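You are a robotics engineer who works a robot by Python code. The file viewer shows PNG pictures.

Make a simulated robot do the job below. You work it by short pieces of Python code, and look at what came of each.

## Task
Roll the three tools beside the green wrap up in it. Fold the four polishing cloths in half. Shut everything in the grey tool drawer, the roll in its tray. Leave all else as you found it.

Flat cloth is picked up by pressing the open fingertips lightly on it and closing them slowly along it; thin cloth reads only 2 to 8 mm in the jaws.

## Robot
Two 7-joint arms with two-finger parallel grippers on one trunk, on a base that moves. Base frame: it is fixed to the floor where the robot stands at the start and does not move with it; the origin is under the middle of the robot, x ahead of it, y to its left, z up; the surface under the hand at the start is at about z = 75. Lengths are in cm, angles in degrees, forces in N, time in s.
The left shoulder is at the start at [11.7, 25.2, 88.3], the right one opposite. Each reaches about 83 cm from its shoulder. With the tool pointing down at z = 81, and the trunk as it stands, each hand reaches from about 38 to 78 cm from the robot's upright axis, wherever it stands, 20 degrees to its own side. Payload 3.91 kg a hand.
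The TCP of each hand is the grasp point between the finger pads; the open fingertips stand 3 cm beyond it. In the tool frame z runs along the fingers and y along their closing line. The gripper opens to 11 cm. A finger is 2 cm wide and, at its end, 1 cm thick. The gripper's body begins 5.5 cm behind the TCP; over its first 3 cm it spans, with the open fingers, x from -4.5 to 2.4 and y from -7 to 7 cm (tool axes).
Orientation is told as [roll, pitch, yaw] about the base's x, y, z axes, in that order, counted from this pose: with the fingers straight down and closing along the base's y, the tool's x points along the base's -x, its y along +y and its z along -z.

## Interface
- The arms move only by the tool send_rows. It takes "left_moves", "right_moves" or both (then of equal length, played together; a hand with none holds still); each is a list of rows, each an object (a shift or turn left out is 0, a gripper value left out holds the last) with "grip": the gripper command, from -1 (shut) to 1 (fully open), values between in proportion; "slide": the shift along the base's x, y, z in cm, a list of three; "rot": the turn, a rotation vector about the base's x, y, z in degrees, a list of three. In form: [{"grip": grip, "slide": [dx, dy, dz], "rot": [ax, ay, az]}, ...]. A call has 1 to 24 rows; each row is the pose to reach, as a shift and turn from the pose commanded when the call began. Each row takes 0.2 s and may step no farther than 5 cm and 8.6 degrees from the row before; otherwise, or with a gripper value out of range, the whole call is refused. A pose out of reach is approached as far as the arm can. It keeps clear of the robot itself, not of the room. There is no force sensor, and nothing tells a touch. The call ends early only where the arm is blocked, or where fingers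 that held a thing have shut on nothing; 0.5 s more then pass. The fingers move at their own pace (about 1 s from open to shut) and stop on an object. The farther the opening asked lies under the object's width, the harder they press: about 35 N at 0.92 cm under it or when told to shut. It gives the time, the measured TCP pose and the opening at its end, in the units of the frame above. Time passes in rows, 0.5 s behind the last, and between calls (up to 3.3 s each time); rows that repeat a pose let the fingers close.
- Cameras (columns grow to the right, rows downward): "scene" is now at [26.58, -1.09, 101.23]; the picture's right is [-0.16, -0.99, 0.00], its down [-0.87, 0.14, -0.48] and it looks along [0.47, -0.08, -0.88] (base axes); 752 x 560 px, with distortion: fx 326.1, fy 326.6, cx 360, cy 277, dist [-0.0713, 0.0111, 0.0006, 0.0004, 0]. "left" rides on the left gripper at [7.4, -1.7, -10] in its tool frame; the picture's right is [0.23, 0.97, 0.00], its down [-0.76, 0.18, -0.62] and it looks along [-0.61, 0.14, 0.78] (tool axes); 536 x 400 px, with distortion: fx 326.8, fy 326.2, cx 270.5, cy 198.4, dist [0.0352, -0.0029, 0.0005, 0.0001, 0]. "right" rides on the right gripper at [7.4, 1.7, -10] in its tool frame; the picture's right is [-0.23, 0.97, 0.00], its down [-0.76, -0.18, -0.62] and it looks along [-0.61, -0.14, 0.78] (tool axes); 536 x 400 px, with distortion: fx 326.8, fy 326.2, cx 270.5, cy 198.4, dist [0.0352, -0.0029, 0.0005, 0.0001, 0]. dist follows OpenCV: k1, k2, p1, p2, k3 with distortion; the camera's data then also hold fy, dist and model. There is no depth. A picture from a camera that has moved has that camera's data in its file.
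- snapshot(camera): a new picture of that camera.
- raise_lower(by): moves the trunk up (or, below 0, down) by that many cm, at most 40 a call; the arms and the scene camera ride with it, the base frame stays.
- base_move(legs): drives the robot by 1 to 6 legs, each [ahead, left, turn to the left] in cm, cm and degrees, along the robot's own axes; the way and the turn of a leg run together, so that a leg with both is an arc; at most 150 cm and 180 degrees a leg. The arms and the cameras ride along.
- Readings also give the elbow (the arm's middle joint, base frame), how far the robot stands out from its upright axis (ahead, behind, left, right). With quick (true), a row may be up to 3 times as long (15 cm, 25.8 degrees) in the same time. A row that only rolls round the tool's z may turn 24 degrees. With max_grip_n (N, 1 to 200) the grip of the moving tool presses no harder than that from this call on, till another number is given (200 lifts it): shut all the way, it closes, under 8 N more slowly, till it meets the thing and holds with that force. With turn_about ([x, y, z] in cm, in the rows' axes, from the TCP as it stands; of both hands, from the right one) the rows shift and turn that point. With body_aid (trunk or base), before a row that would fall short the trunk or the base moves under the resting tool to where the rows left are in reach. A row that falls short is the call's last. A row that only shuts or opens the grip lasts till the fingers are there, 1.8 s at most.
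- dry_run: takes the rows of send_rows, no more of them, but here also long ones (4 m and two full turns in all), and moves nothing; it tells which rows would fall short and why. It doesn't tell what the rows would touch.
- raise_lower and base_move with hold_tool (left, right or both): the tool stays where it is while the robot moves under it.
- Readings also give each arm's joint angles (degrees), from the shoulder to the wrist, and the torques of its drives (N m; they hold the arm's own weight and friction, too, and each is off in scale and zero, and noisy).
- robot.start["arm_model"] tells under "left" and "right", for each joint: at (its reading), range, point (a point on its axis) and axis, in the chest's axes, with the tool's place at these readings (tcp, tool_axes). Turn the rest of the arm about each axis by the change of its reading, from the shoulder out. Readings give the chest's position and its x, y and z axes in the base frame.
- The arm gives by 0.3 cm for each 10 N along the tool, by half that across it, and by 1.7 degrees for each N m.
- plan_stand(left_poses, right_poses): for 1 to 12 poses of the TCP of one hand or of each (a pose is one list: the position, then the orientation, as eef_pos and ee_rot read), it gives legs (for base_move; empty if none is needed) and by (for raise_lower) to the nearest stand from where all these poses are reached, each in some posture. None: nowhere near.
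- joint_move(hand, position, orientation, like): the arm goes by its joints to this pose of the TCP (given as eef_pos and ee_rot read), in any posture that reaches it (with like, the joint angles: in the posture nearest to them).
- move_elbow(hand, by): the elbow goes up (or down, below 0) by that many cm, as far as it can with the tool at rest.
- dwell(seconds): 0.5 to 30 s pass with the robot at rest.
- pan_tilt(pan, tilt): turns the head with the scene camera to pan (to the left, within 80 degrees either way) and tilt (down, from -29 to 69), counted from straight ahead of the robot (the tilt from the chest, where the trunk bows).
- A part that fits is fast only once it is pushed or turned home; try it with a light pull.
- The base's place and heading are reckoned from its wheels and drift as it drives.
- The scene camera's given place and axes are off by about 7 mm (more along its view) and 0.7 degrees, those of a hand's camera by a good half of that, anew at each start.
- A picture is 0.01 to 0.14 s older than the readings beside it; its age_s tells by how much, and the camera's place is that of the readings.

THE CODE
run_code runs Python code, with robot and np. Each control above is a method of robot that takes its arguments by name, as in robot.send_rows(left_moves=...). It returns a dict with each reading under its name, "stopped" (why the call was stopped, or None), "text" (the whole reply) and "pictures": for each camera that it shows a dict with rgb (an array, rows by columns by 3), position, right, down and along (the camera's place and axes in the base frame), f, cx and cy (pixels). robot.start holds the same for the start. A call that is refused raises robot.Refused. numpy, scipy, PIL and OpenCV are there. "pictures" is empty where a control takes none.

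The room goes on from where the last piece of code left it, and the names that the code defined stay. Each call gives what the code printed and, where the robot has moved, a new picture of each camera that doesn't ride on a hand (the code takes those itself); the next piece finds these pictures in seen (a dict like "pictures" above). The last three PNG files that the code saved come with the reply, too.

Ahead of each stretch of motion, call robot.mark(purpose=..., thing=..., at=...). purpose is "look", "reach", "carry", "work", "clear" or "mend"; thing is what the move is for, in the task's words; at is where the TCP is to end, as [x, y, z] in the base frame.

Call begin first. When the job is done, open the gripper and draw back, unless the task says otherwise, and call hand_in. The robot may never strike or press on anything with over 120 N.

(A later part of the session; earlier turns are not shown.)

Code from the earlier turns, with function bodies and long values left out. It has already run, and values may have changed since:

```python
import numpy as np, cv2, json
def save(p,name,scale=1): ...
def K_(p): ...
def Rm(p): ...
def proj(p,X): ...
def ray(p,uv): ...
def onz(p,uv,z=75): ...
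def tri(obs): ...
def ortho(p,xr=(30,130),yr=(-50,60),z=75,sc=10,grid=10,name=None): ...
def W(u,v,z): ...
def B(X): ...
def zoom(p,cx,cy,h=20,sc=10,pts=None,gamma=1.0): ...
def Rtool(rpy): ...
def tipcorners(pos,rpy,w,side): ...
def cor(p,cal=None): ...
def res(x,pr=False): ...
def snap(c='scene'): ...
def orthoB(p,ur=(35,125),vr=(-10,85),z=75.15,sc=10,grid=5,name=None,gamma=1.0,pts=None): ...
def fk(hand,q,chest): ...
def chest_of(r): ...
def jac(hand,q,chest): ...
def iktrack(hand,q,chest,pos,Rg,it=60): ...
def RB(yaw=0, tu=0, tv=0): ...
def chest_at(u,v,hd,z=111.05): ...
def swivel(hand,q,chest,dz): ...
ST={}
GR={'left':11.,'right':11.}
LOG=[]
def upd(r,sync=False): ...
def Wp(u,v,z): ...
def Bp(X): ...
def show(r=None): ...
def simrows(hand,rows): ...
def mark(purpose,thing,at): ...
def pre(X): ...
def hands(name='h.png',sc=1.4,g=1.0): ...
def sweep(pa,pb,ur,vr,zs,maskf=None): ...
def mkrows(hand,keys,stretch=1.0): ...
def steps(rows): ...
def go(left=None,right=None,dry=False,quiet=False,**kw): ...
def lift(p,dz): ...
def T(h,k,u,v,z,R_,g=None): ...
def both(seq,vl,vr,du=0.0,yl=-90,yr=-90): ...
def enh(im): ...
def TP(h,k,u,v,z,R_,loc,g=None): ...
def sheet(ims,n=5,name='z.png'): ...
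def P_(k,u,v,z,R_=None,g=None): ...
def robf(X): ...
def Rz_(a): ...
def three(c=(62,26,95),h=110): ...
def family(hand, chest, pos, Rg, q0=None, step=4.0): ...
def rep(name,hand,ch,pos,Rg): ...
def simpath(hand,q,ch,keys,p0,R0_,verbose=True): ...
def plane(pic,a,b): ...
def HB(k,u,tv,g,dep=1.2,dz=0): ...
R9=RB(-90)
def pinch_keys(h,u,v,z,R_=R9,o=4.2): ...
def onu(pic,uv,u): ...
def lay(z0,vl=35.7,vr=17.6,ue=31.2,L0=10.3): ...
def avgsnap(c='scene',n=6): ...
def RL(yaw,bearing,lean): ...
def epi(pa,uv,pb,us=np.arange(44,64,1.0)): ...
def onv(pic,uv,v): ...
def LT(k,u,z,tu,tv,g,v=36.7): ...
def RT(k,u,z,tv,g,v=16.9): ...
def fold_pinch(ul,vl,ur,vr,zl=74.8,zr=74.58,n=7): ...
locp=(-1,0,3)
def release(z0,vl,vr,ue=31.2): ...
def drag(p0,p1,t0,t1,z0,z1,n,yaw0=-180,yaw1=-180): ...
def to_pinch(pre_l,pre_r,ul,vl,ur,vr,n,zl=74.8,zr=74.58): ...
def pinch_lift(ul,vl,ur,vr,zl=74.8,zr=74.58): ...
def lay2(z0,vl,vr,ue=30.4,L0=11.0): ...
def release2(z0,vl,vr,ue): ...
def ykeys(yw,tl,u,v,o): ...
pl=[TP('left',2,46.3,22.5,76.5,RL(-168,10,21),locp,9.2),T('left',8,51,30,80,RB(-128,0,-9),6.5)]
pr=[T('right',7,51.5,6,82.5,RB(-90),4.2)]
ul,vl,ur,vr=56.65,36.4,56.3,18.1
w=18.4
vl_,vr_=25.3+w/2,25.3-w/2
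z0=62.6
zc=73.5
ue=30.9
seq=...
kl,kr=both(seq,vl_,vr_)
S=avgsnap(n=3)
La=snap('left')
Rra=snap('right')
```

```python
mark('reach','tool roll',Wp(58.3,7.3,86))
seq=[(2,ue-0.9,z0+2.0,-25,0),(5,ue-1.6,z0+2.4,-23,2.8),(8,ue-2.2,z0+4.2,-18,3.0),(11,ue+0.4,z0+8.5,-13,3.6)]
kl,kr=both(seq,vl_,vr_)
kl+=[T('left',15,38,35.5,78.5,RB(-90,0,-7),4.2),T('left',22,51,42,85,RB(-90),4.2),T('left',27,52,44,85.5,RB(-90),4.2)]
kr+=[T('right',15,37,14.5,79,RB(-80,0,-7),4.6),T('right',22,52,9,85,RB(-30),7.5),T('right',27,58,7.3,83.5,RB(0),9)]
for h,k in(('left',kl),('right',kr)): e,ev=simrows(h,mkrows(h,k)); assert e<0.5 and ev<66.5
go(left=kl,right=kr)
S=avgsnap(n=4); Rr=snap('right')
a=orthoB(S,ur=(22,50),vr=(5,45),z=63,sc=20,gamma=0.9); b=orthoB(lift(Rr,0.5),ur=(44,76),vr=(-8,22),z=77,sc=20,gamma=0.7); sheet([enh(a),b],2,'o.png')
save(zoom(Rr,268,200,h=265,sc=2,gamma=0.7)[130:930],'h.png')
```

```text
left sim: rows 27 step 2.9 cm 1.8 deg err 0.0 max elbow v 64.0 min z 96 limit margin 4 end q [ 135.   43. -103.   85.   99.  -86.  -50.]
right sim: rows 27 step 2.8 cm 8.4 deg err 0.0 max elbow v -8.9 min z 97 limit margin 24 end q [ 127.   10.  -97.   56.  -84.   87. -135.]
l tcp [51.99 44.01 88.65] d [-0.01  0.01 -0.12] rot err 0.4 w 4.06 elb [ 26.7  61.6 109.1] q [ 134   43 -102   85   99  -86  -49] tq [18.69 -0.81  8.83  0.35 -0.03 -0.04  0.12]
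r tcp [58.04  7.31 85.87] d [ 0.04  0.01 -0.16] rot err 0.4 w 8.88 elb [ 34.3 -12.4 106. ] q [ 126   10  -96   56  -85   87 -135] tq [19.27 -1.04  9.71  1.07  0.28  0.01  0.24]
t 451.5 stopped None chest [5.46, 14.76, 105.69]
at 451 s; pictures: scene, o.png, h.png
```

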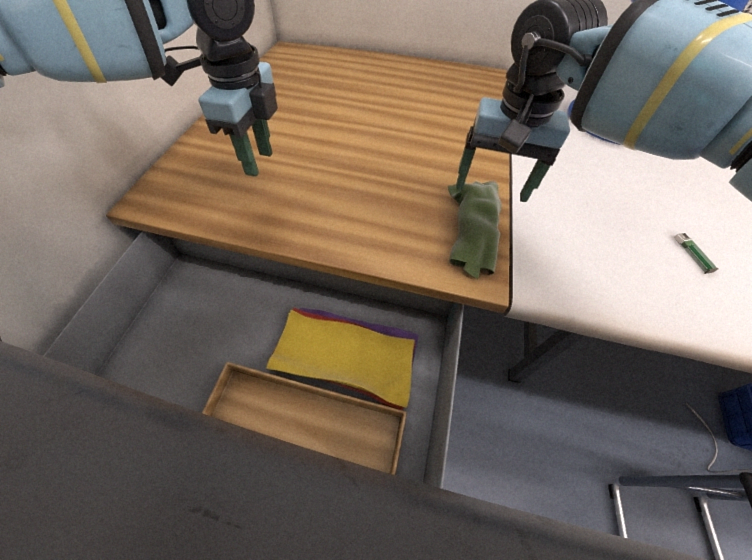

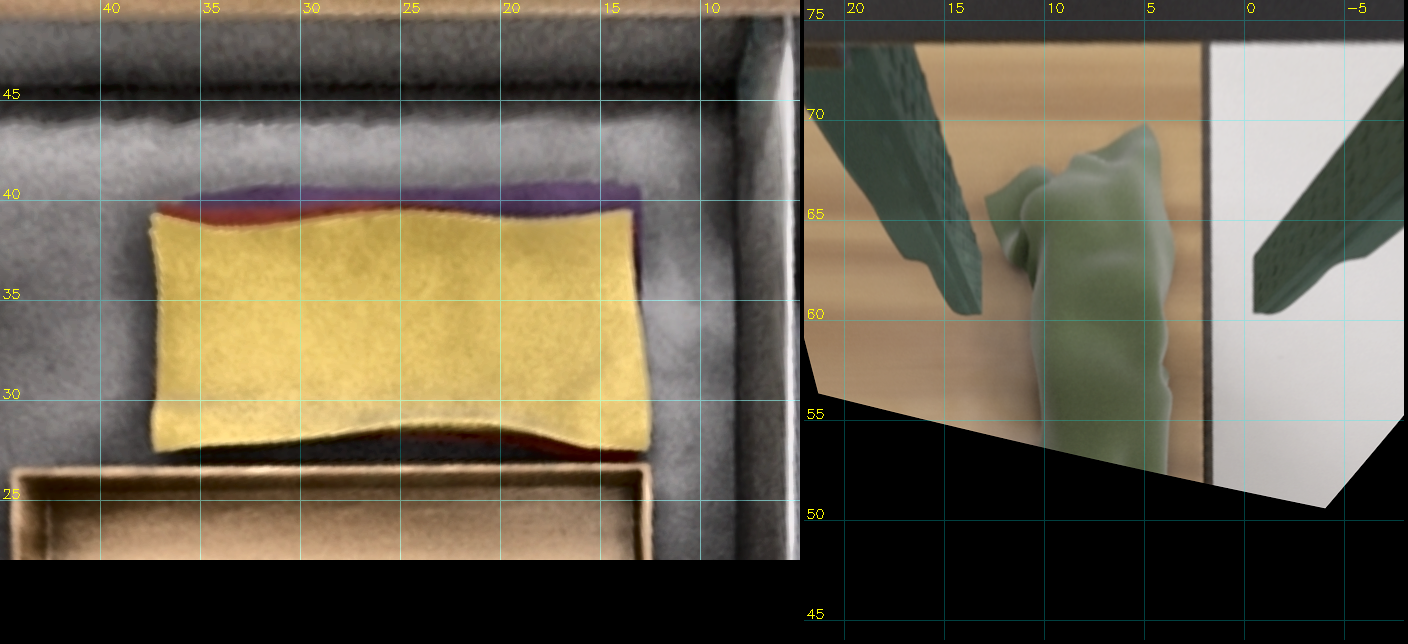

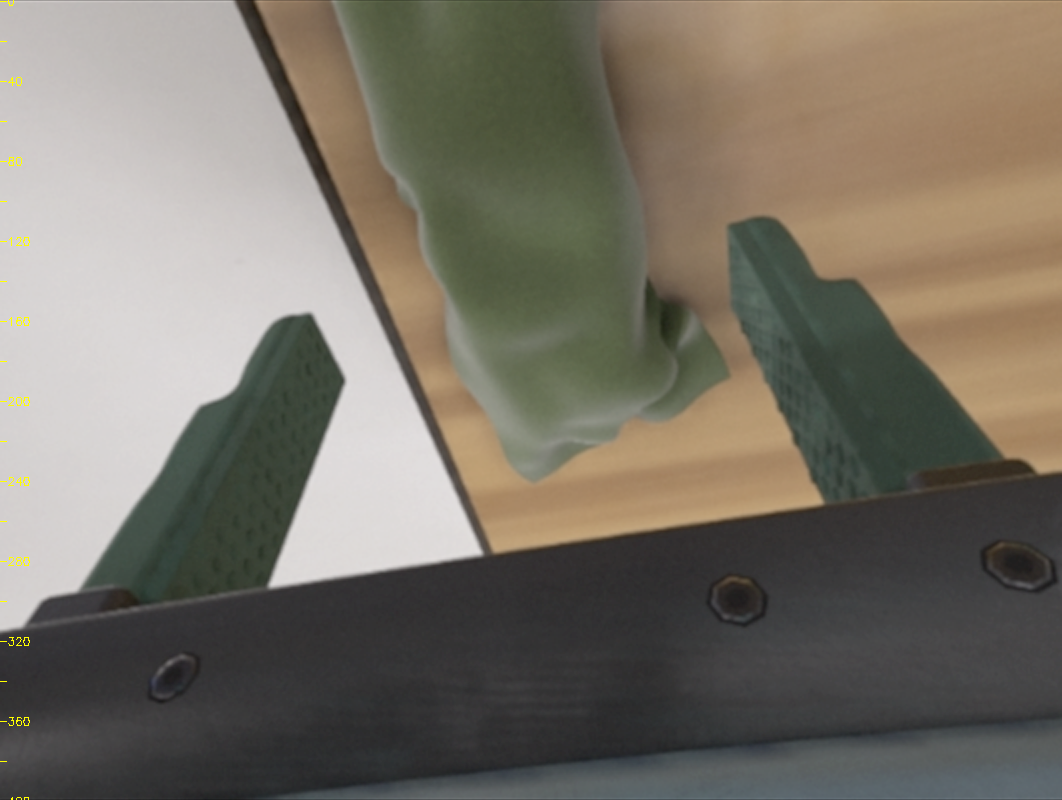

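```python
R0b=RB(0)
go(right=[P_(5,58.2,7.15,78.6,R0b,8.8),P_(7,58.2,7.15,77.85,R0b,8.6),P_(14,58.2,7.15,77.85,R0b,2.0),P_(16,58.2,7.15,77.85,R0b,0)],max_grip_n=18)
Ra_=snap('right')
assert ST['right_width']>1.5
mark('carry','tool roll',Wp(20.4,27.5,64.5))
go(right=[P_(3,58.2,7.15,79.8,R0b,0),P_(9,57,8,87,RB(-5),0)])
S=avgsnap(n=3); Rr=snap('right')
save(enh(zoom(S,*proj(S,Wp(57,8,84))[0],h=90,sc=5,gamma=0.7)),'s.png')
sheet([zoom(x,268,200,h=265,sc=1.5,gamma=0.7)[95:700] for x in (Ra_,Rr)],2,'h.png')
```

```text
l tcp [51.97 44.   88.65] d [-0.03  0.   -0.12] rot err 0.4 w 4.06 elb [ 26.7  61.6 109.1] q [ 134   43 -102   85   99  -86  -49] tq [18.75 -0.84  8.53  0.41  0.01 -0.09  0.12]
r tcp [58.21  7.22 77.84] d [ 0.01  0.07 -0.01] rot err 0.4 w 2.8 elb [ 34.1 -11.6 101.6] q [ 119    9  -98   52  -88   81 -137] tq [17.68 -1.4   7.88  0.65  0.25  0.12  0.15]
t 461.3 stopped None chest [5.44, 14.77, 105.7]
NOTE ['stopped in row 9 (right hand): the held thing left the tool; the commanded pose is now the measured one']
STOPPED stopped in row 9 (right hand): the held thing left the tool; the commanded pose is now the measured one
l tcp [52.   44.02 88.63] d [0. 0. 0.] rot err 0.0 w 4.06 elb [ 26.7  61.6 109.1] q [ 134   43 -102   85   99  -86  -49] tq [18.7  -0.82  8.77  0.8   0.05 -0.17  0.11]
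r tcp [57.01  8.01 86.85] d [0. 0. 0.] rot err 0.0 w 1.09 elb [ 34.1 -12.8 106.8] q [ 128   11  -96   59  -84   88 -127] tq [19.22 -0.81  9.32  0.67  0.11  0.11  0.22]
t 464.1 stopped stopped in row 9 (right hand): the held thing left the tool; the commanded pose is now the measured one chest [5.47, 14.76, 105.67]
Traceback (most recent call last):
  File "code153", line 6, in <module>
    go(right=[P_(3,58.2,7.15,79.8,R0b,0),P_(9,57,8,87,RB(-5),0)])
    ~~^^^^^^^^^^^^^^^^^^^^^^^^^^^^^^^^^^^^^^^^^^^^^^^^^^^^^^^^^^^
  File "code24", line 47, in go
    print('STOPPED',r['stopped']); upd(r,True); show(); raise RuntimeError('stopped')
                                                        ^^^^^^^^^^^^^^^^^^^^^^^^^^^^^
RuntimeError: stopped
at 464 s; pictures: scene
```

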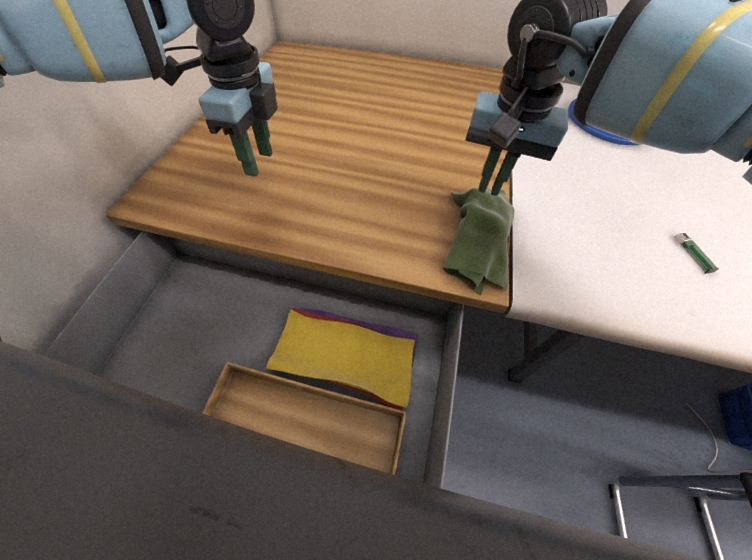

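```python
S=avgsnap(n=6); Rr=snap('right'); L=snap('left')
save(enh(zoom(S,480,240,h=65,sc=7,gamma=0.6)),'s.png')
sheet([zoom(x,268,200,h=265,sc=1.5,gamma=0.7)[95:700] for x in (Ra_,Rr)],2,'h.png')
a=orthoB(S,ur=(40,74),vr=(-5,20),z=76,sc=22,gamma=0.6); b=orthoB(lift(Rr,0.5),ur=(40,74),vr=(-5,20),z=76,sc=22,gamma=0.7); c=orthoB(L,ur=(40,74),vr=(-5,20),z=76,sc=22,gamma=0.8); sheet([a,b,c],3,'o.png')
print(LOG[-1])
```

```text
time: 464.1
left_eef_pos: [65.06, 20.2, 88.63]
left_ee_rot: [-0.1, -0.2, -112.7]
left_width: 4.06
left_joint angles: [134.5, 43.4, -102.1, 84.9, 98.8, -86.4, -49.4]
left_joint torques: [18.7, -0.82, 8.77, 0.8, 0.05, -0.17, 0.11]
left_elbow: [48.7, 46.3, 109.11]
right_eef_pos: [55.61, -14.9, 86.85]
right_ee_rot: [0.1, -0.2, -27.9]
right_width: 1.09
right_joint angles: [127.6, 10.9, -96.1, 59.1, -83.7, 87.5, -127.2]
right_joint torques: [19.22, -0.81, 9.32, 0.67, 0.11, 0.11, 0.22]
right_elbow: [26.4, -25.1, 106.79]
right joints allow a turn about the tool's z of: [300.0, -40.0]
trunk travel left (down, up): [-30.8, 20.7]
robot x, y, heading: [-0.31, 17.43, -23.0]
stands out: [69.0, 31.0, 53.0, 36.0]
chest position: [5.47, 14.76, 105.67]
chest axes: [[0.7705, -0.3259, -0.5478], [0.3895, 0.921, -0.0001], [0.5046, -0.2133, 0.8366]]
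head pan, tilt: [15.1, 56.0]
stopped in row 9 (right hand): the held thing left the tool; the commanded pose is now the measured one
at 465 s; pictures: s.png, h.png, o.png
```

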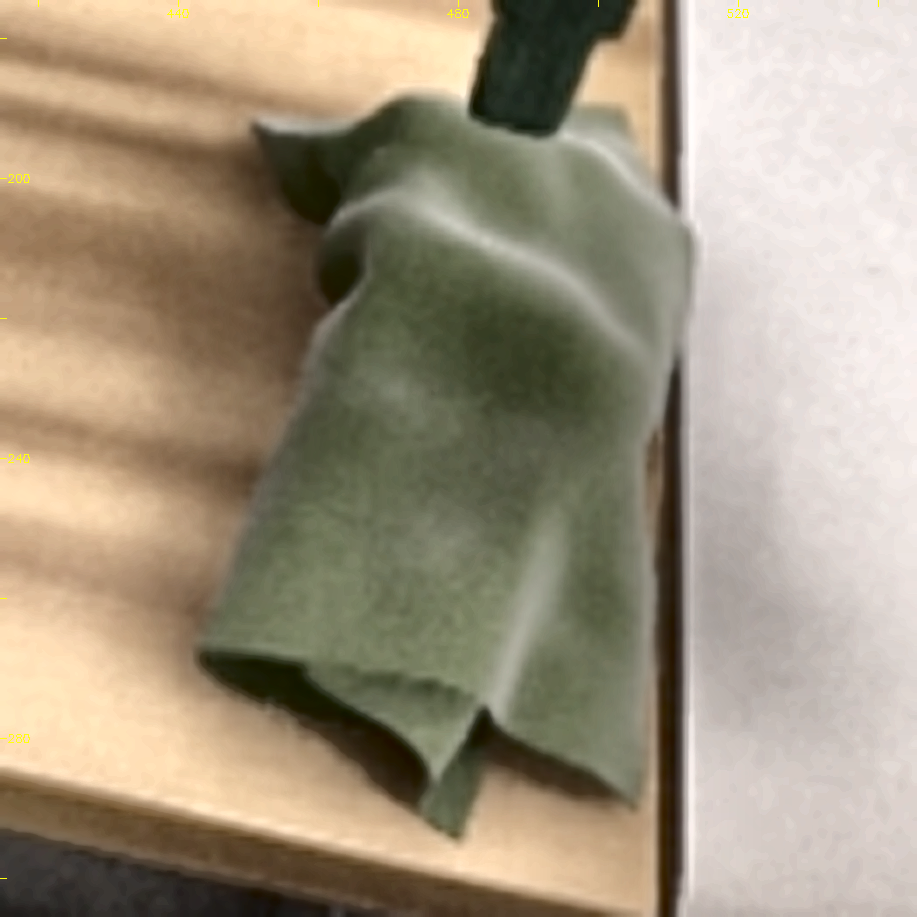

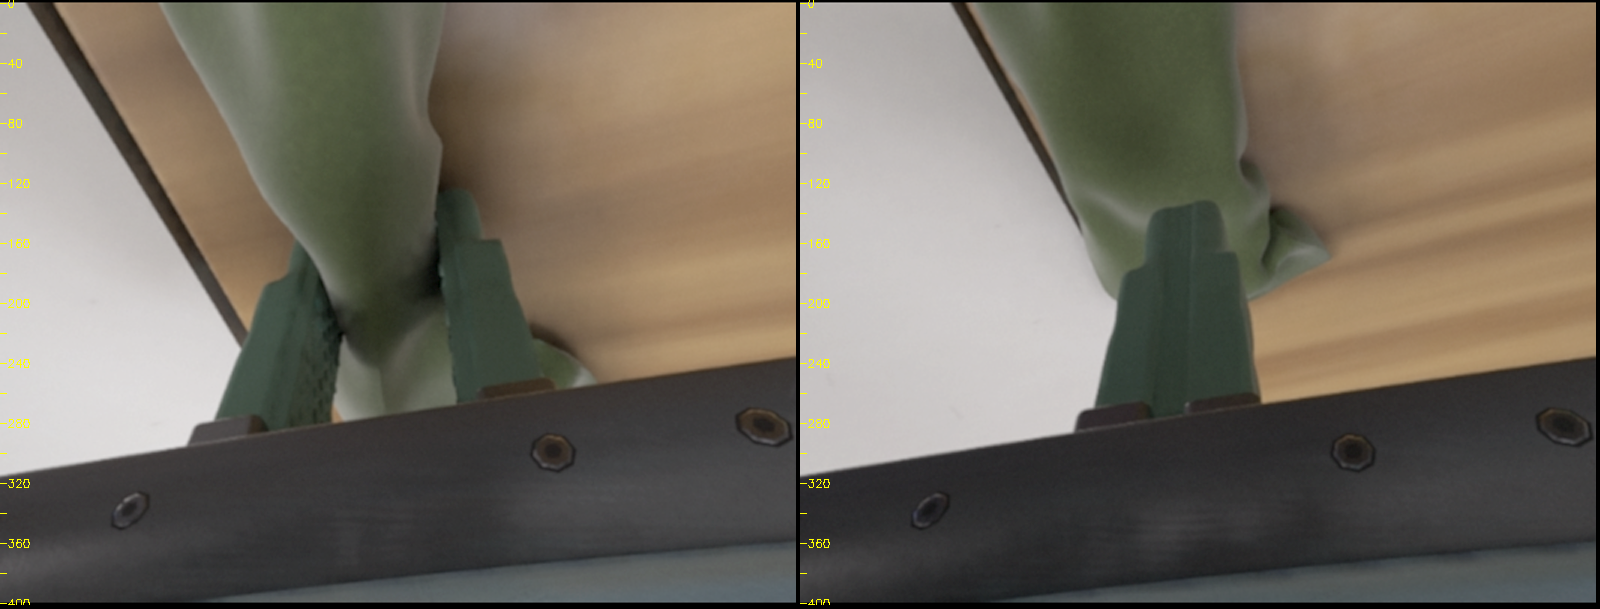

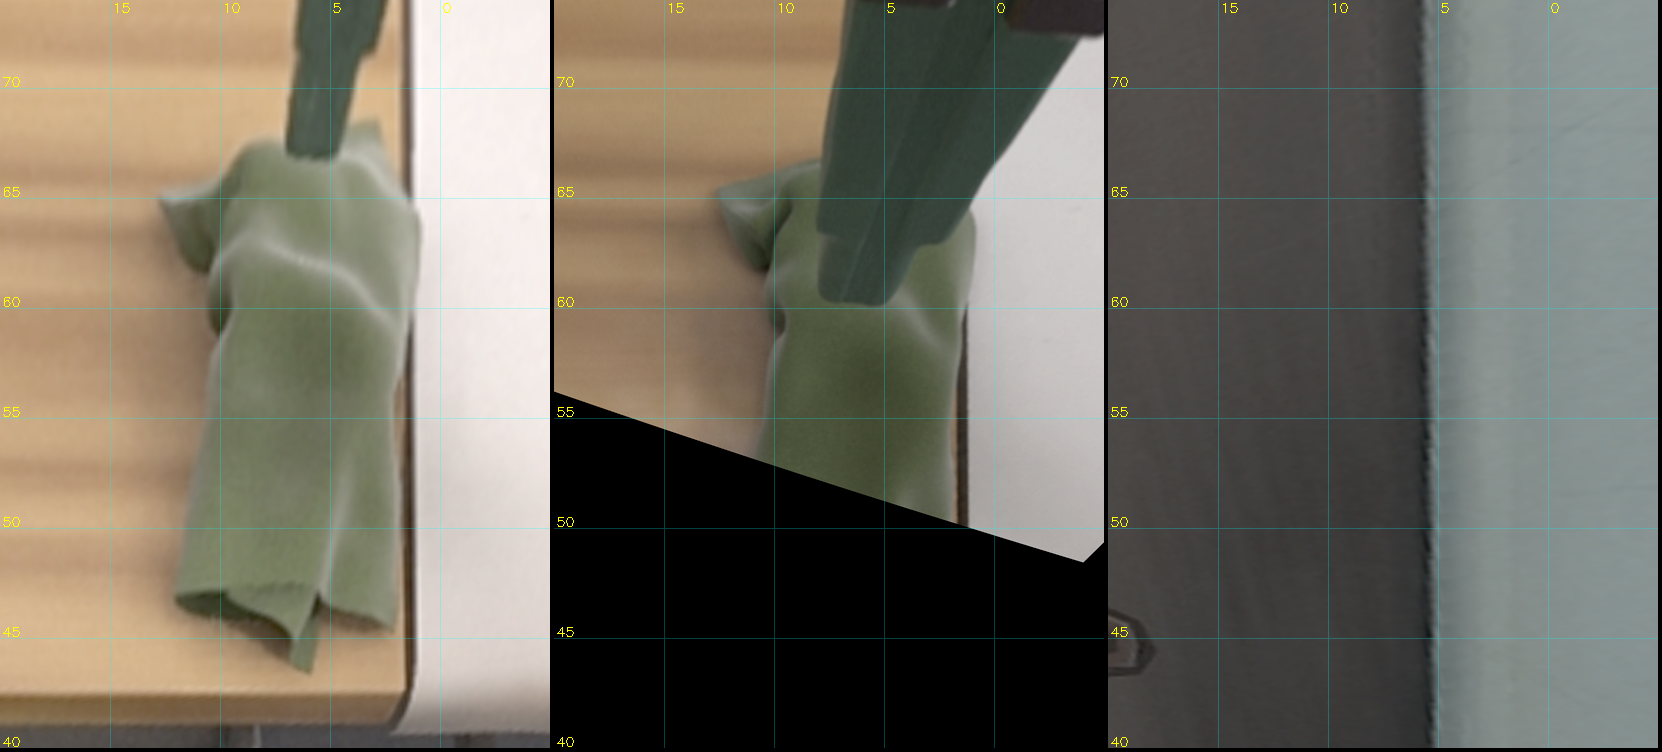

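```python
ims=[]
for nm in ['P0','P3','P5','P8','P10','P11','P13','P15','PRoll','G1','G2','G3']:
    x=globals()[nm]
    try:
        im=orthoB(x,ur=(40,85),vr=(-2,62),z=75.5,sc=6.5,grid=10,gamma=0.8)
    except Exception as e:
        print(nm,e); continue
    cv2.putText(im,nm,(5,30),0,0.7,(255,0,0),2); ims.append(im); print(nm,x.get('cam'))
sheet(ims,4,'z.png')
import re
for i,t in enumerate(LOG):
    m=dict(l.split(': ',1) for l in t.split('\n') if ': ' in l)
    rw=float(m['right_width']); lw=float(m['left_width'])
    if 1.3<rw<4.0 or 1.3<lw<4.0 or 'stopped' in t:
        if float(m['time'])<236: print(i,m['time'],'R',np.round(Bp(np.array(eval(m['right_eef_pos']))),1),m['right_ee_rot'],rw,'| L',np.round(Bp(np.array(eval(m['left_eef_pos']))),1),lw,'STOP' if 'stopped' in t else '')
```

```text
P0 scene
P3 scene
P5 scene
P8 scene
P10 scene
P11 scene
P13 scene
P15 scene
PRoll scene
G1 right
G2 scene
G3 scene
2 17.6 R [71.9 14.  78.1] [0.1, 0.0, -113.2] 1.57 | L [58.6 51.9 78.4] 1.9 
3 21.6 R [57.9 36.2 78.4] [0.0, 0.1, -113.2] 1.57 | L [59. 57. 86.] 1.9 
4 22.6 R [57.9 36.2 78.4] [0.0, 0.1, -113.2] 2.88 | L [59. 57. 86.] 1.9 
5 25.8 R [59.2 26.4 81.2] [0.3, 0.1, -57.2] 2.88 | L [59. 57. 86.] 1.9 
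6 28.8 R [60.  21.1 78.1] [0.0, -0.2, -23.3] 2.88 | L [59. 57. 86.] 1.9 
7 30.2 R [60.  21.1 78.1] [0.0, -0.2, -22.8] 1.37 | L [59. 57. 86.] 1.9 
8 35.3 R [56.2 35.9 79.7] [0.1, 0.0, -113.0] 1.37 | L [59. 57. 86.] 1.9 
9 36.3 R [56.2 35.9 79.2] [0.1, 0.0, -112.9] 2.6 | L [59. 57. 86.] 1.9 
10 39.5 R [50. 15. 82.] [-0.1, 0.1, -112.9] 3.89 | L [57.1 36.2 81.4] 1.9 
11 41.0 R [50. 15. 82.] [-0.1, 0.1, -112.8] 3.89 | L [56.9 36.4 80.1] 3.0 
12 44.3 R [48.9 27.3 78. ] [0.0, 0.0, -112.8] 3.89 | L [49.2 45.3 78.5] 4.0 
13 44.9 R [48.9 27.3 77.8] [0.0, 0.1, -112.8] 3.86 | L [49.2 45.3 78.5] 4.0 
14 45.5 R [48.9 27.3 77.8] [-0.1, 0.1, -112.8] 3.86 | L [49.2 45.3 78.4] 4.03 
18 54.5 R [59.7 27.3 80.9] [-35.8, 0.0, -113.0] 3.22 | L [59.8 45.3 81.6] 3.19 
20 58.1 R [59.2 25.6 78.9] [-24.0, 0.1, -112.9] 4.0 | L [59.2 47.1 79.6] 3.98 
22 61.7 R [69.  27.2 80.7] [0.0, 0.2, -113.0] 3.11 | L [69.2 45.2 81.4] 3.11 
23 63.0 R [69.  27.2 77.6] [-0.1, 0.2, -112.9] 3.11 | L [69.4 45.2 78.4] 3.11 
28 85.3 R [52.7 26.9 78.5] [-12.8, -0.1, -113.1] 3.98 | L [53.1 45.4 79.1] 4.0 
29 87.5 R [48.1 26.9 78.5] [-12.8, 0.0, -113.1] 3.98 | L [48.6 45.5 79.1] 4.0 
32 96.2 R [54.4 36.2 78.4] [-0.2, -0.1, -119.2] 2.49 | L [62.  56.  87.1] 4.31 
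33 98.9 R [56.  34.  85.1] [-0.1, 0.1, -115.1] 2.44 | L [62. 56. 87.] 4.31 
34 101.5 R [60.5 31.  78.5] [-0.1, 0.0, -113.3] 2.44 | L [62.  56.  87.1] 4.31 
38 114.8 R [61.1 31.1 78.4] [0.1, 0.1, -113.1] 3.56 | L [62. 56. 87.] 4.31 
39 116.7 R [60.7 29.6 82.6] [0.1, 0.3, -109.6] 2.04 | L [62. 56. 87.] 4.31 STOP
41 122.9 R [61.1 31.  78.1] [0.2, 0.2, -112.8] 2.49 | L [62. 56. 87.] 4.31 
42 125.1 R [60.5 29.1 84.1] [0.0, 0.2, -108.3] 2.44 | L [62. 56. 87.] 4.31 
43 128.5 R [57.5 14.  83.6] [0.1, 0.1, -23.2] 2.44 | L [62. 56. 87.] 4.31 
44 132.1 R [57.6  9.5 78.6] [-41.9, 0.1, -23.2] 2.44 | L [62. 56. 87.] 4.31 
52 158.5 R [ 64.   21.8 112.5] [10.8, 47.2, -98.2] 0.34 | L [ 67.   33.8 108.5] 2.8 
53 160.0 R [ 64.   21.8 112.6] [10.8, 47.2, -98.2] 0.34 | L [ 66.7  28.  108.3] 2.8 
55 163.7 R [ 64.   21.8 112.6] [10.8, 47.2, -98.2] 3.53 | L [ 66.7  28.1 108.2] 0.2 
56 167.1 R [ 64.   9. 101.] [0.6, 61.8, -112.4] 3.84 | L [ 64.9  31.9 113. ] 0.2 
57 188.5 R [ 64.   9. 101.] [0.5, 61.7, -112.5] 3.84 | L [ 65.5  28.8 115.5] 0.2 
58 195.4 R [ 64.   9. 101.] [0.5, 61.8, -112.5] 3.84 | L [ 63.4  28.  116. ] 0.2 
59 207.0 R [59.5 11.9 96.9] [0.2, 61.9, -112.6] 3.53 | L [ 67.2  28.6 115.9] 0.2 
60 213.7 R [60.2 22.  94.5] [-0.1, 62.0, -113.1] 3.53 | L [ 67.2  28.5 116. ] 0.2
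at 465 s; pictures: z.png
```

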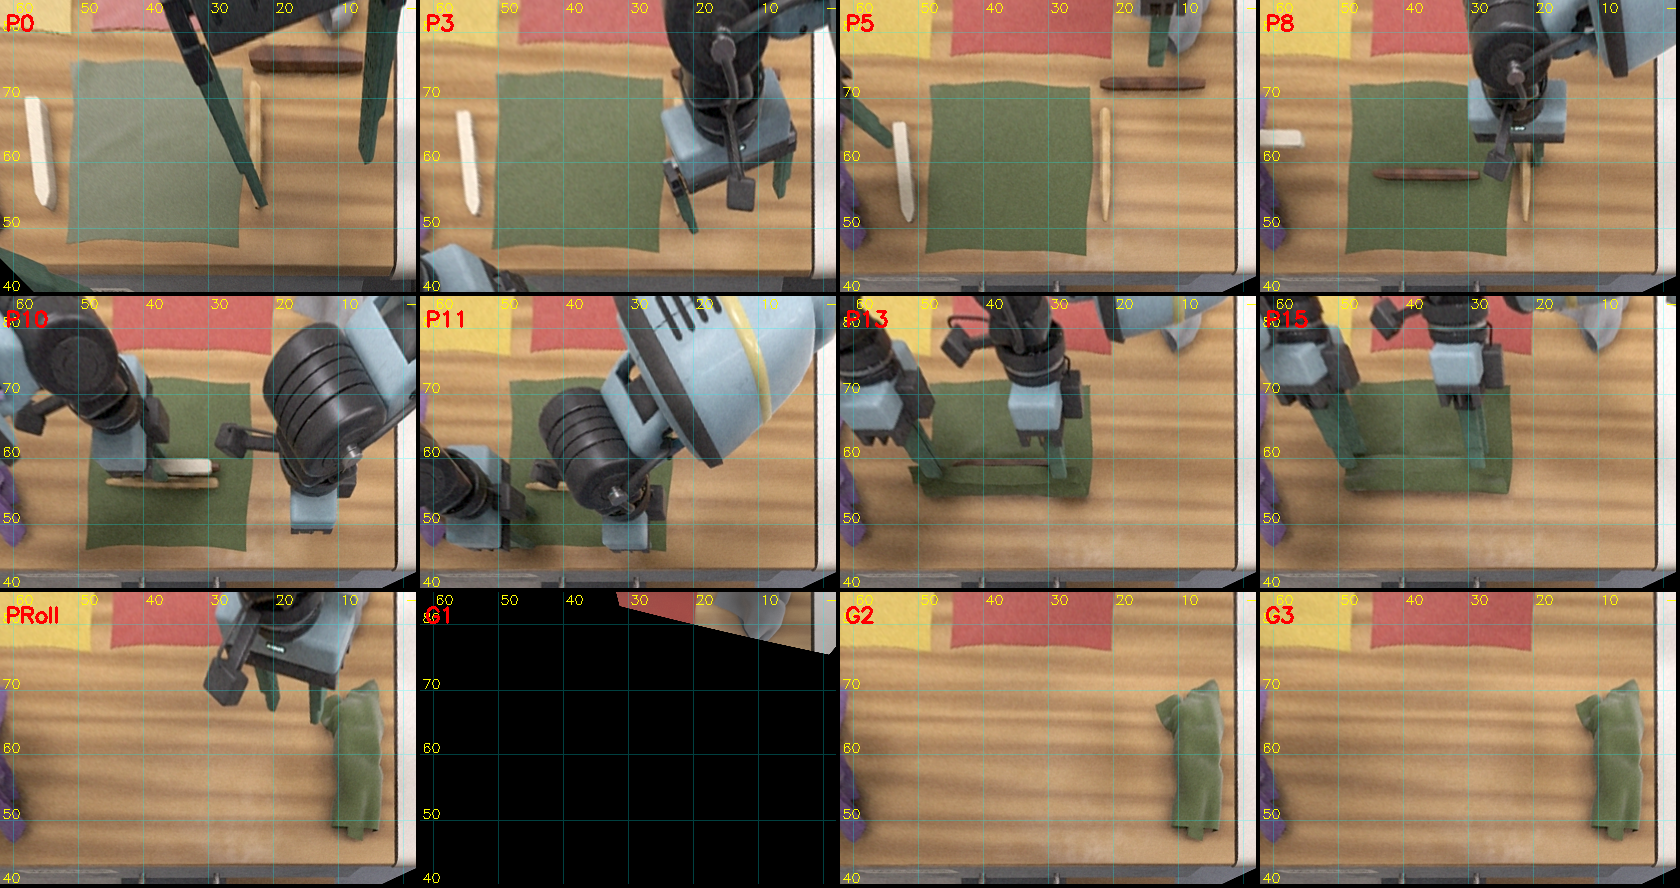

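```python
mark('mend','tool roll',Wp(38,7.5,79.5))
GR['right']=0.0
keys=[P_(7,46,7.8,86,RB(0,0,-16),8),P_(13,38,7.5,79.5,RB(0,0,-35),11)]
e,ev=simrows('right',mkrows('right',keys)); assert e<0.5
go(right=keys)
Rr=avgsnap('right',4); S=snap()
save(zoom(Rr,268,200,h=265,sc=2,gamma=0.7)[130:930],'h.png')
q=proj(lift(Rr,0.5),Wp(46.5,7.5,76.3))[0]
save(enh(zoom(Rr,*q,h=95,sc=6,gamma=0.45)[200:950]),'z.png')
```

```text
right sim: rows 13 step 2.0 cm 3.7 deg err 0.0 max elbow v -14.3 min z 105 limit margin 14 end q [ 126.   25. -112.  130. -136.   84.  -67.]
l tcp [51.98 44.   88.64] d [-0.01 -0.02  0.01] rot err 0.0 w 4.06 elb [ 26.7  61.6 109.1] q [ 134   43 -102   85   99  -86  -49] tq [18.94 -0.75  8.58  0.71  0.04 -0.06  0.1 ]
r tcp [38.02  7.5  79.56] d [0.02 0.   0.06] rot err 0.2 w 10.95 elb [ 32.2 -21.3 104.8] q [ 126   26 -112  130 -136   85  -67] tq [13.17 -1.73 10.09  2.33 -0.31  0.3   0.21]
t 467.7 stopped None chest [5.46, 14.76, 105.67]
at 468 s; pictures: scene, h.png, z.png
```

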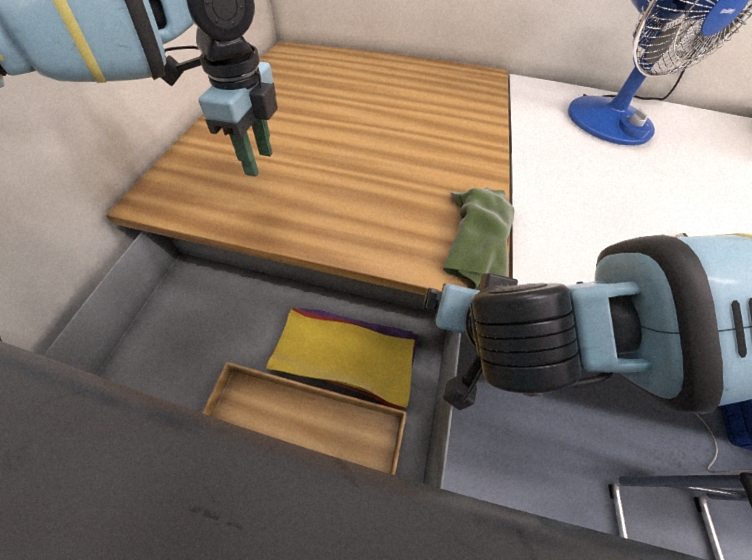

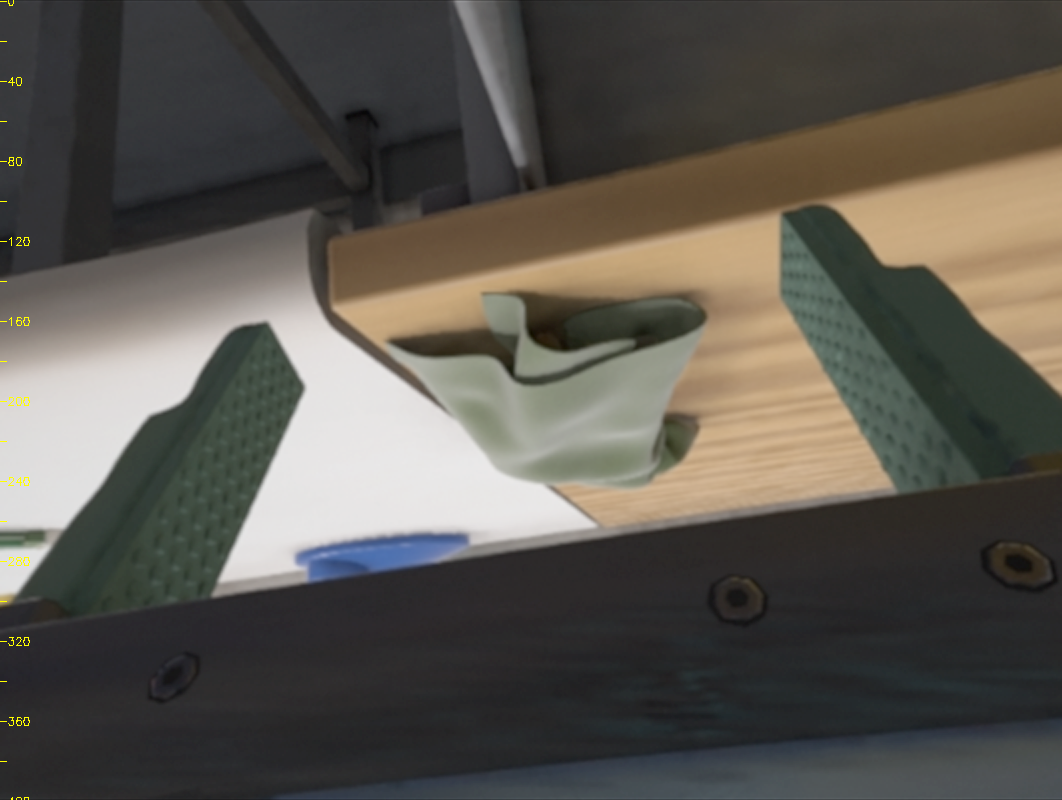

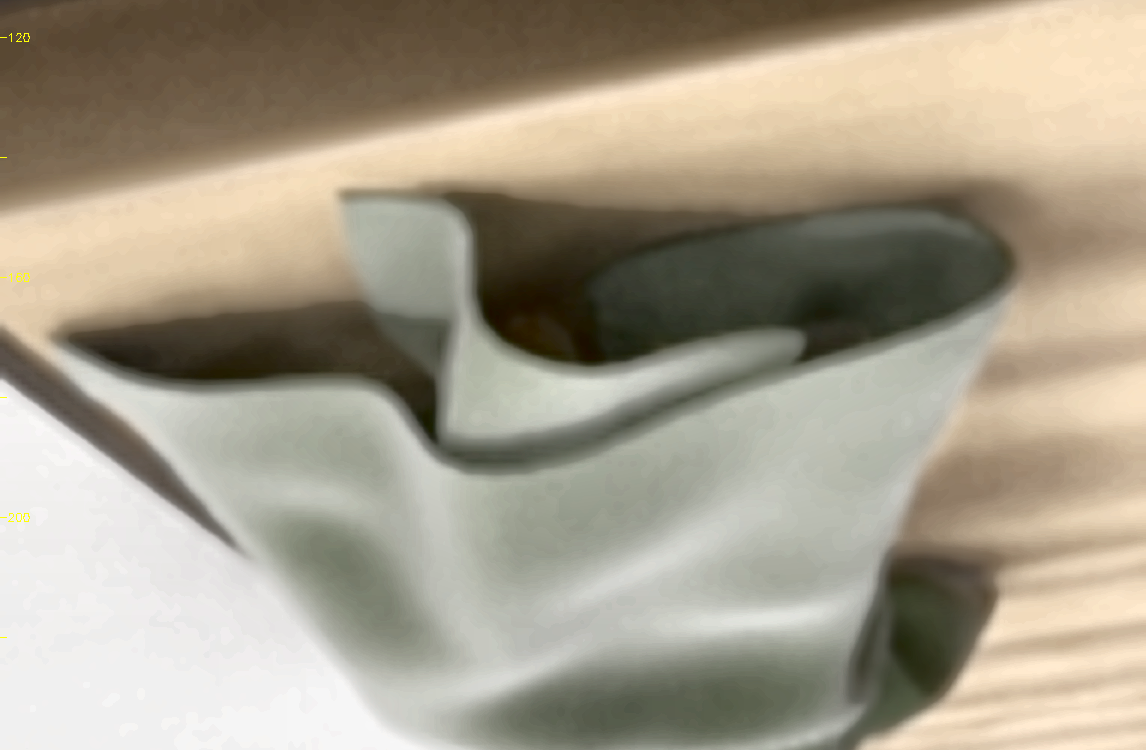

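```python
ps=[snap('right') for _ in range(16)]
av=np.mean([x['rgb'].astype(float) for x in ps],0); RE=dict(ps[-1]); 
c=av[135:200,232:368][::-1,::-1]
def st(c,hi,g=0.7,sc=12):
    x=np.clip(c/hi,0,1)**g
    return (255*np.clip(cv2.resize(x,None,fx=sc,fy=sc,interpolation=cv2.INTER_CUBIC),0,1)).astype(np.uint8)
sheet([st(c,70,0.9),st(c,190,0.7)],1,'z.png')
print(np.round(av[164:178:2,262:290:3]).astype(int).tolist())
RE['rgb']=av.astype(np.uint8); REl=lift(RE,0.5); print(Bp(REl['position']))
for q in[(245,146),(286,162),(340,148),(356,157),(198,170),(275,169),(320,169),(324,163)]: print(q,[np.round(Bp(np.ravel(onz(REl,q,z_))),1) for z_ in(75.2,76,77)])
```

```text
[[[92, 95, 80], [73, 73, 62], [12, 8, 2], [12, 8, 3], [12, 8, 3], [12, 8, 3], [14, 10, 5], [15, 12, 6], [18, 19, 13], [21, 22, 16]], [[80, 82, 69], [89, 89, 77], [8, 7, 1], [11, 6, 2], [14, 8, 3], [16, 11, 5], [13, 9, 4], [13, 10, 4], [14, 15, 8], [20, 22, 15]], [[67, 68, 57], [101, 103, 88], [25, 25, 15], [16, 10, 4], [21, 13, 5], [22, 15, 7], [17, 12, 5], [13, 9, 4], [13, 13, 6], [17, 18, 11]], [[75, 75, 65], [106, 109, 92], [73, 77, 60], [16, 13, 3], [19, 12, 4], [21, 14, 5], [22, 16, 8], [11, 7, 3], [11, 10, 6], [13, 15, 8]], [[86, 86, 75], [105, 109, 90], [103, 109, 88], [59, 61, 45], [22, 20, 8], [18, 13, 3], [19, 15, 6], [12, 9, 3], [10, 9, 4], [14, 15, 8]], [[98, 99, 87], [106, 111, 90], [104, 112, 89], [102, 109, 87], [80, 84, 66], [46, 47, 33], [24, 23, 11], [19, 17, 8], [12, 12, 4], [21, 22, 13]], [[102, 104, 90], [105, 112, 90], [104, 112, 89], [106, 114, 91], [110, 117, 95], [105, 111, 92], [89, 93, 77], [78, 81, 67], [74, 76, 64], [88, 90, 78]]]
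[26.87  9.45 83.81]
(245, 146) [array([43.5,  6. , 75.2]), array([41.9,  6.3, 76. ]), array([40. ,  6.7, 77. ])]
(286, 162) [array([46.9,  7.9, 75.2]), array([45.1,  8. , 76. ]), array([42.7,  8.2, 77. ])]
(340, 148) [array([46.5, 11.4, 75.2]), array([44.6, 11.3, 76. ]), array([42.4, 11. , 77. ])]
(356, 157) [array([48.5, 12.6, 75.2]), array([46.5, 12.3, 76. ]), array([44. , 11.9, 77. ])]
(198, 170) [array([45.4,  2.3, 75.2]), array([43.7,  3. , 76. ]), array([41.5,  3.8, 77. ])]
(275, 169) [array([47.8,  7. , 75.2]), array([45.8,  7.2, 76. ]), array([43.4,  7.5, 77. ])]
(320, 169) [array([49.4, 10. , 75.2]), array([47.3, 10. , 76. ]), array([44.7,  9.9, 77. ])]
(324, 163) [array([48.4, 10.4, 75.2]), array([46.4, 10.3, 76. ]), array([43.9, 10.2, 77. ])]
at 468 s; pictures: z.png
```

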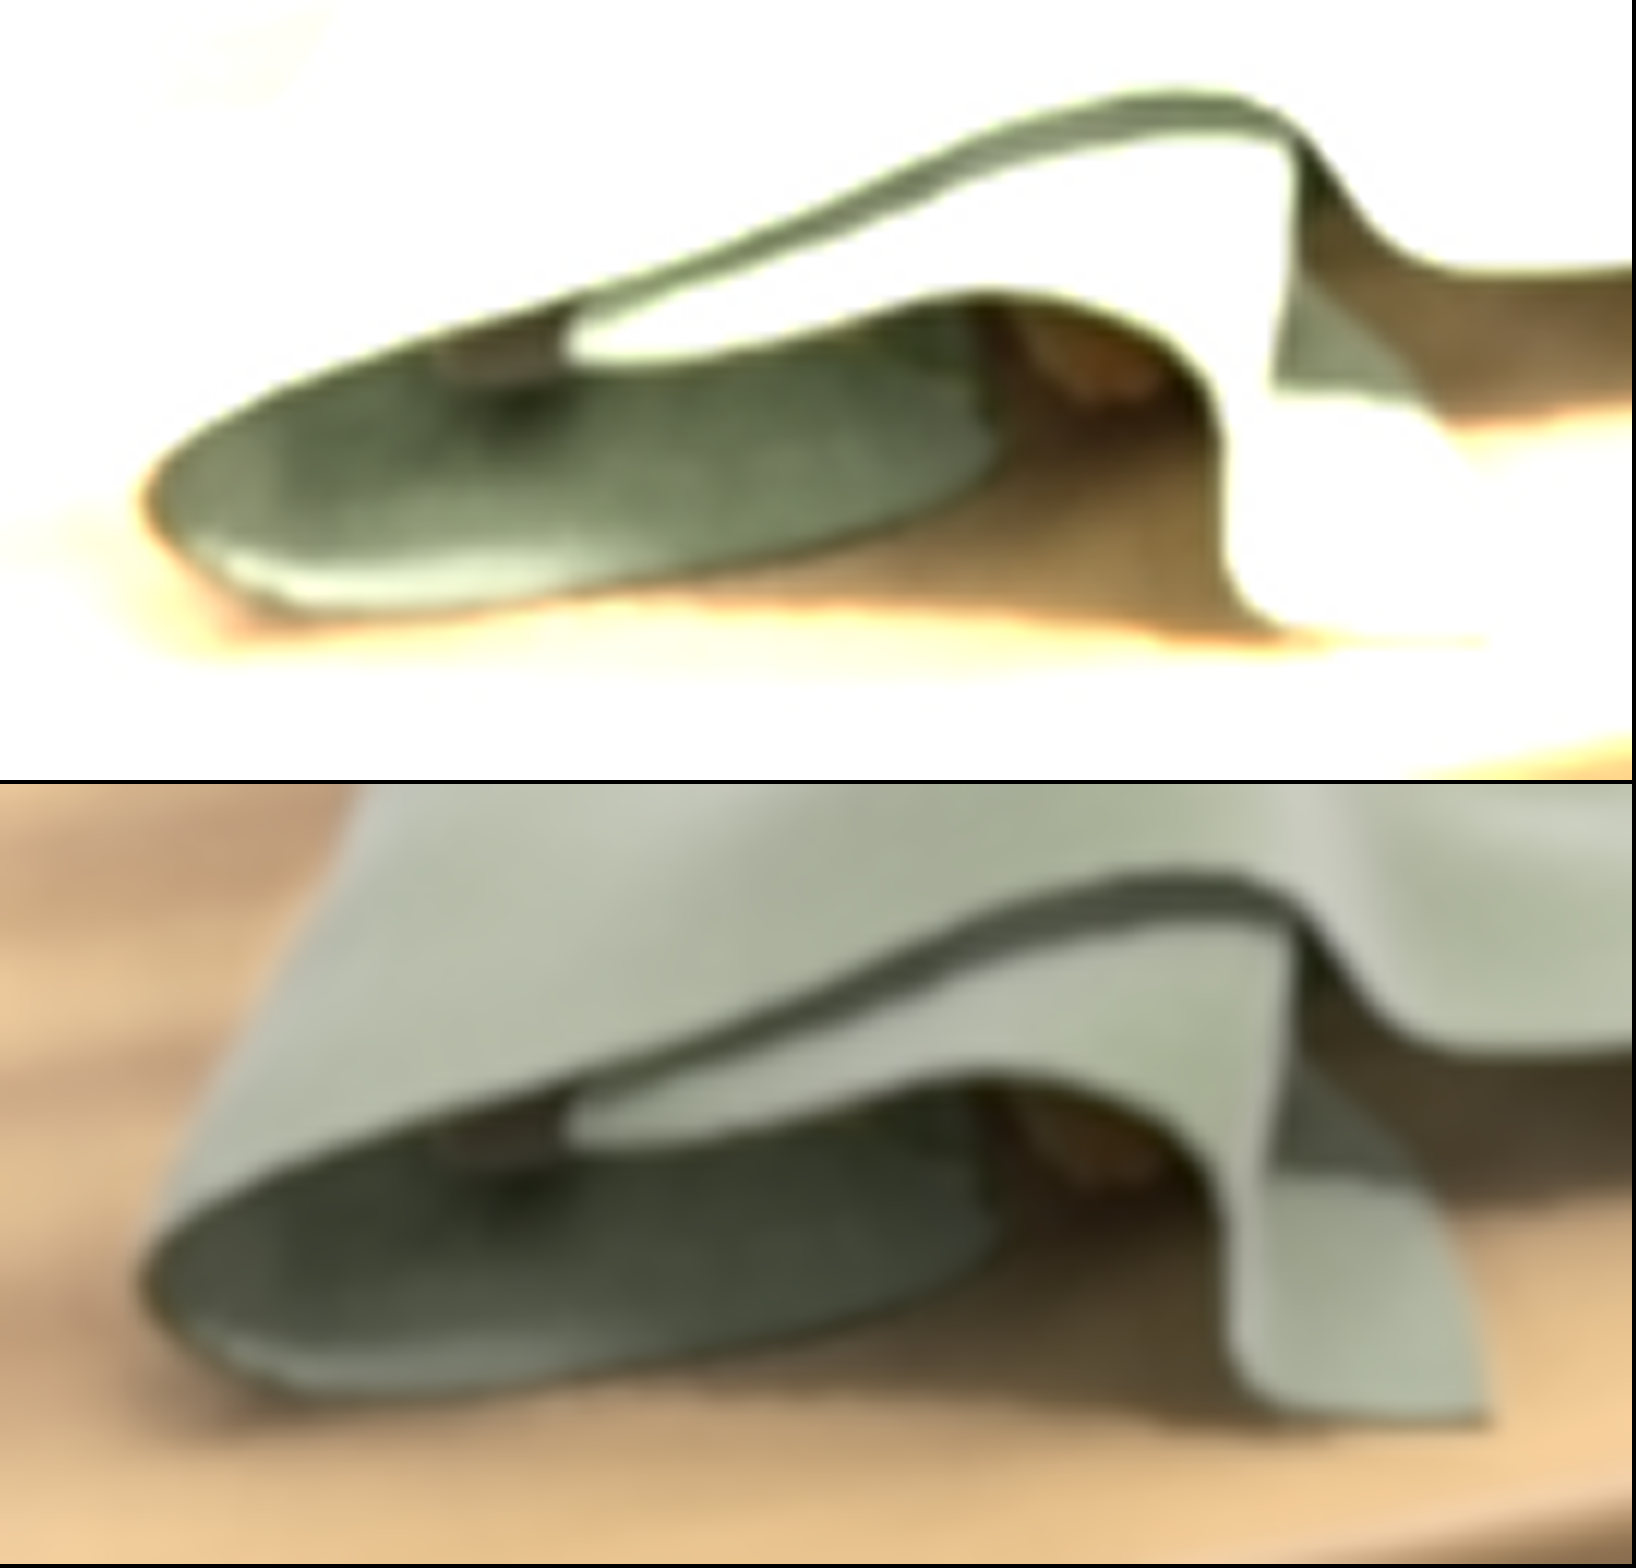

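```python
mark('look','tool roll',Wp(39.5,5.8,79.3))
keys=[P_(5,39.5,5.8,79.3,RB(0,0,-62),11)]
e,ev=simrows('right',mkrows('right',keys)); assert e<0.5
go(right=keys)
ps=[snap('right') for _ in range(16)]
av2=np.mean([x['rgb'].astype(float) for x in ps],0); RF=dict(ps[-1]); RF['rgb']=av2.astype(np.uint8); RFl=lift(RF,0.5); print(Bp(RFl['position']))
q=proj(RFl,Wp(46.5,8,76.2))[0]; x0,y0=int(q[0]),int(q[1]); print(q)
c=av2[y0-32:y0+33,x0-68:x0+68][::-1,::-1]
sheet([st(c,70,0.9),st(c,190,0.7)],1,'z.png')
```

```text
right sim: rows 5 step 0.6 cm 6.6 deg err 0.0 max elbow v -15.4 min z 103 limit margin 1 end q [ 133.   14. -136.  133. -163.   96.  -42.]
l tcp [51.98 43.99 88.57] d [-0.02 -0.03 -0.06] rot err 0.0 w 4.06 elb [ 26.7  61.6 108.9] q [ 135   43 -102   85   99  -87  -49] tq [20.12 -0.31  9.09  0.94  0.08 -0.16  0.14]
r tcp [39.53  5.77 79.31] d [ 0.03 -0.03  0.01] rot err 0.4 w 10.95 elb [ 33.7 -15.7 107.5] q [ 133   14 -135  133 -164   96  -42] tq [13.84 -0.82  8.89  2.83 -0.46  0.66  0.18]
t 469.1 stopped None chest [5.49, 14.73, 105.46]
[27.88  7.65 78.04]
[303.52  99.43]
at 469 s; pictures: scene, z.png
```

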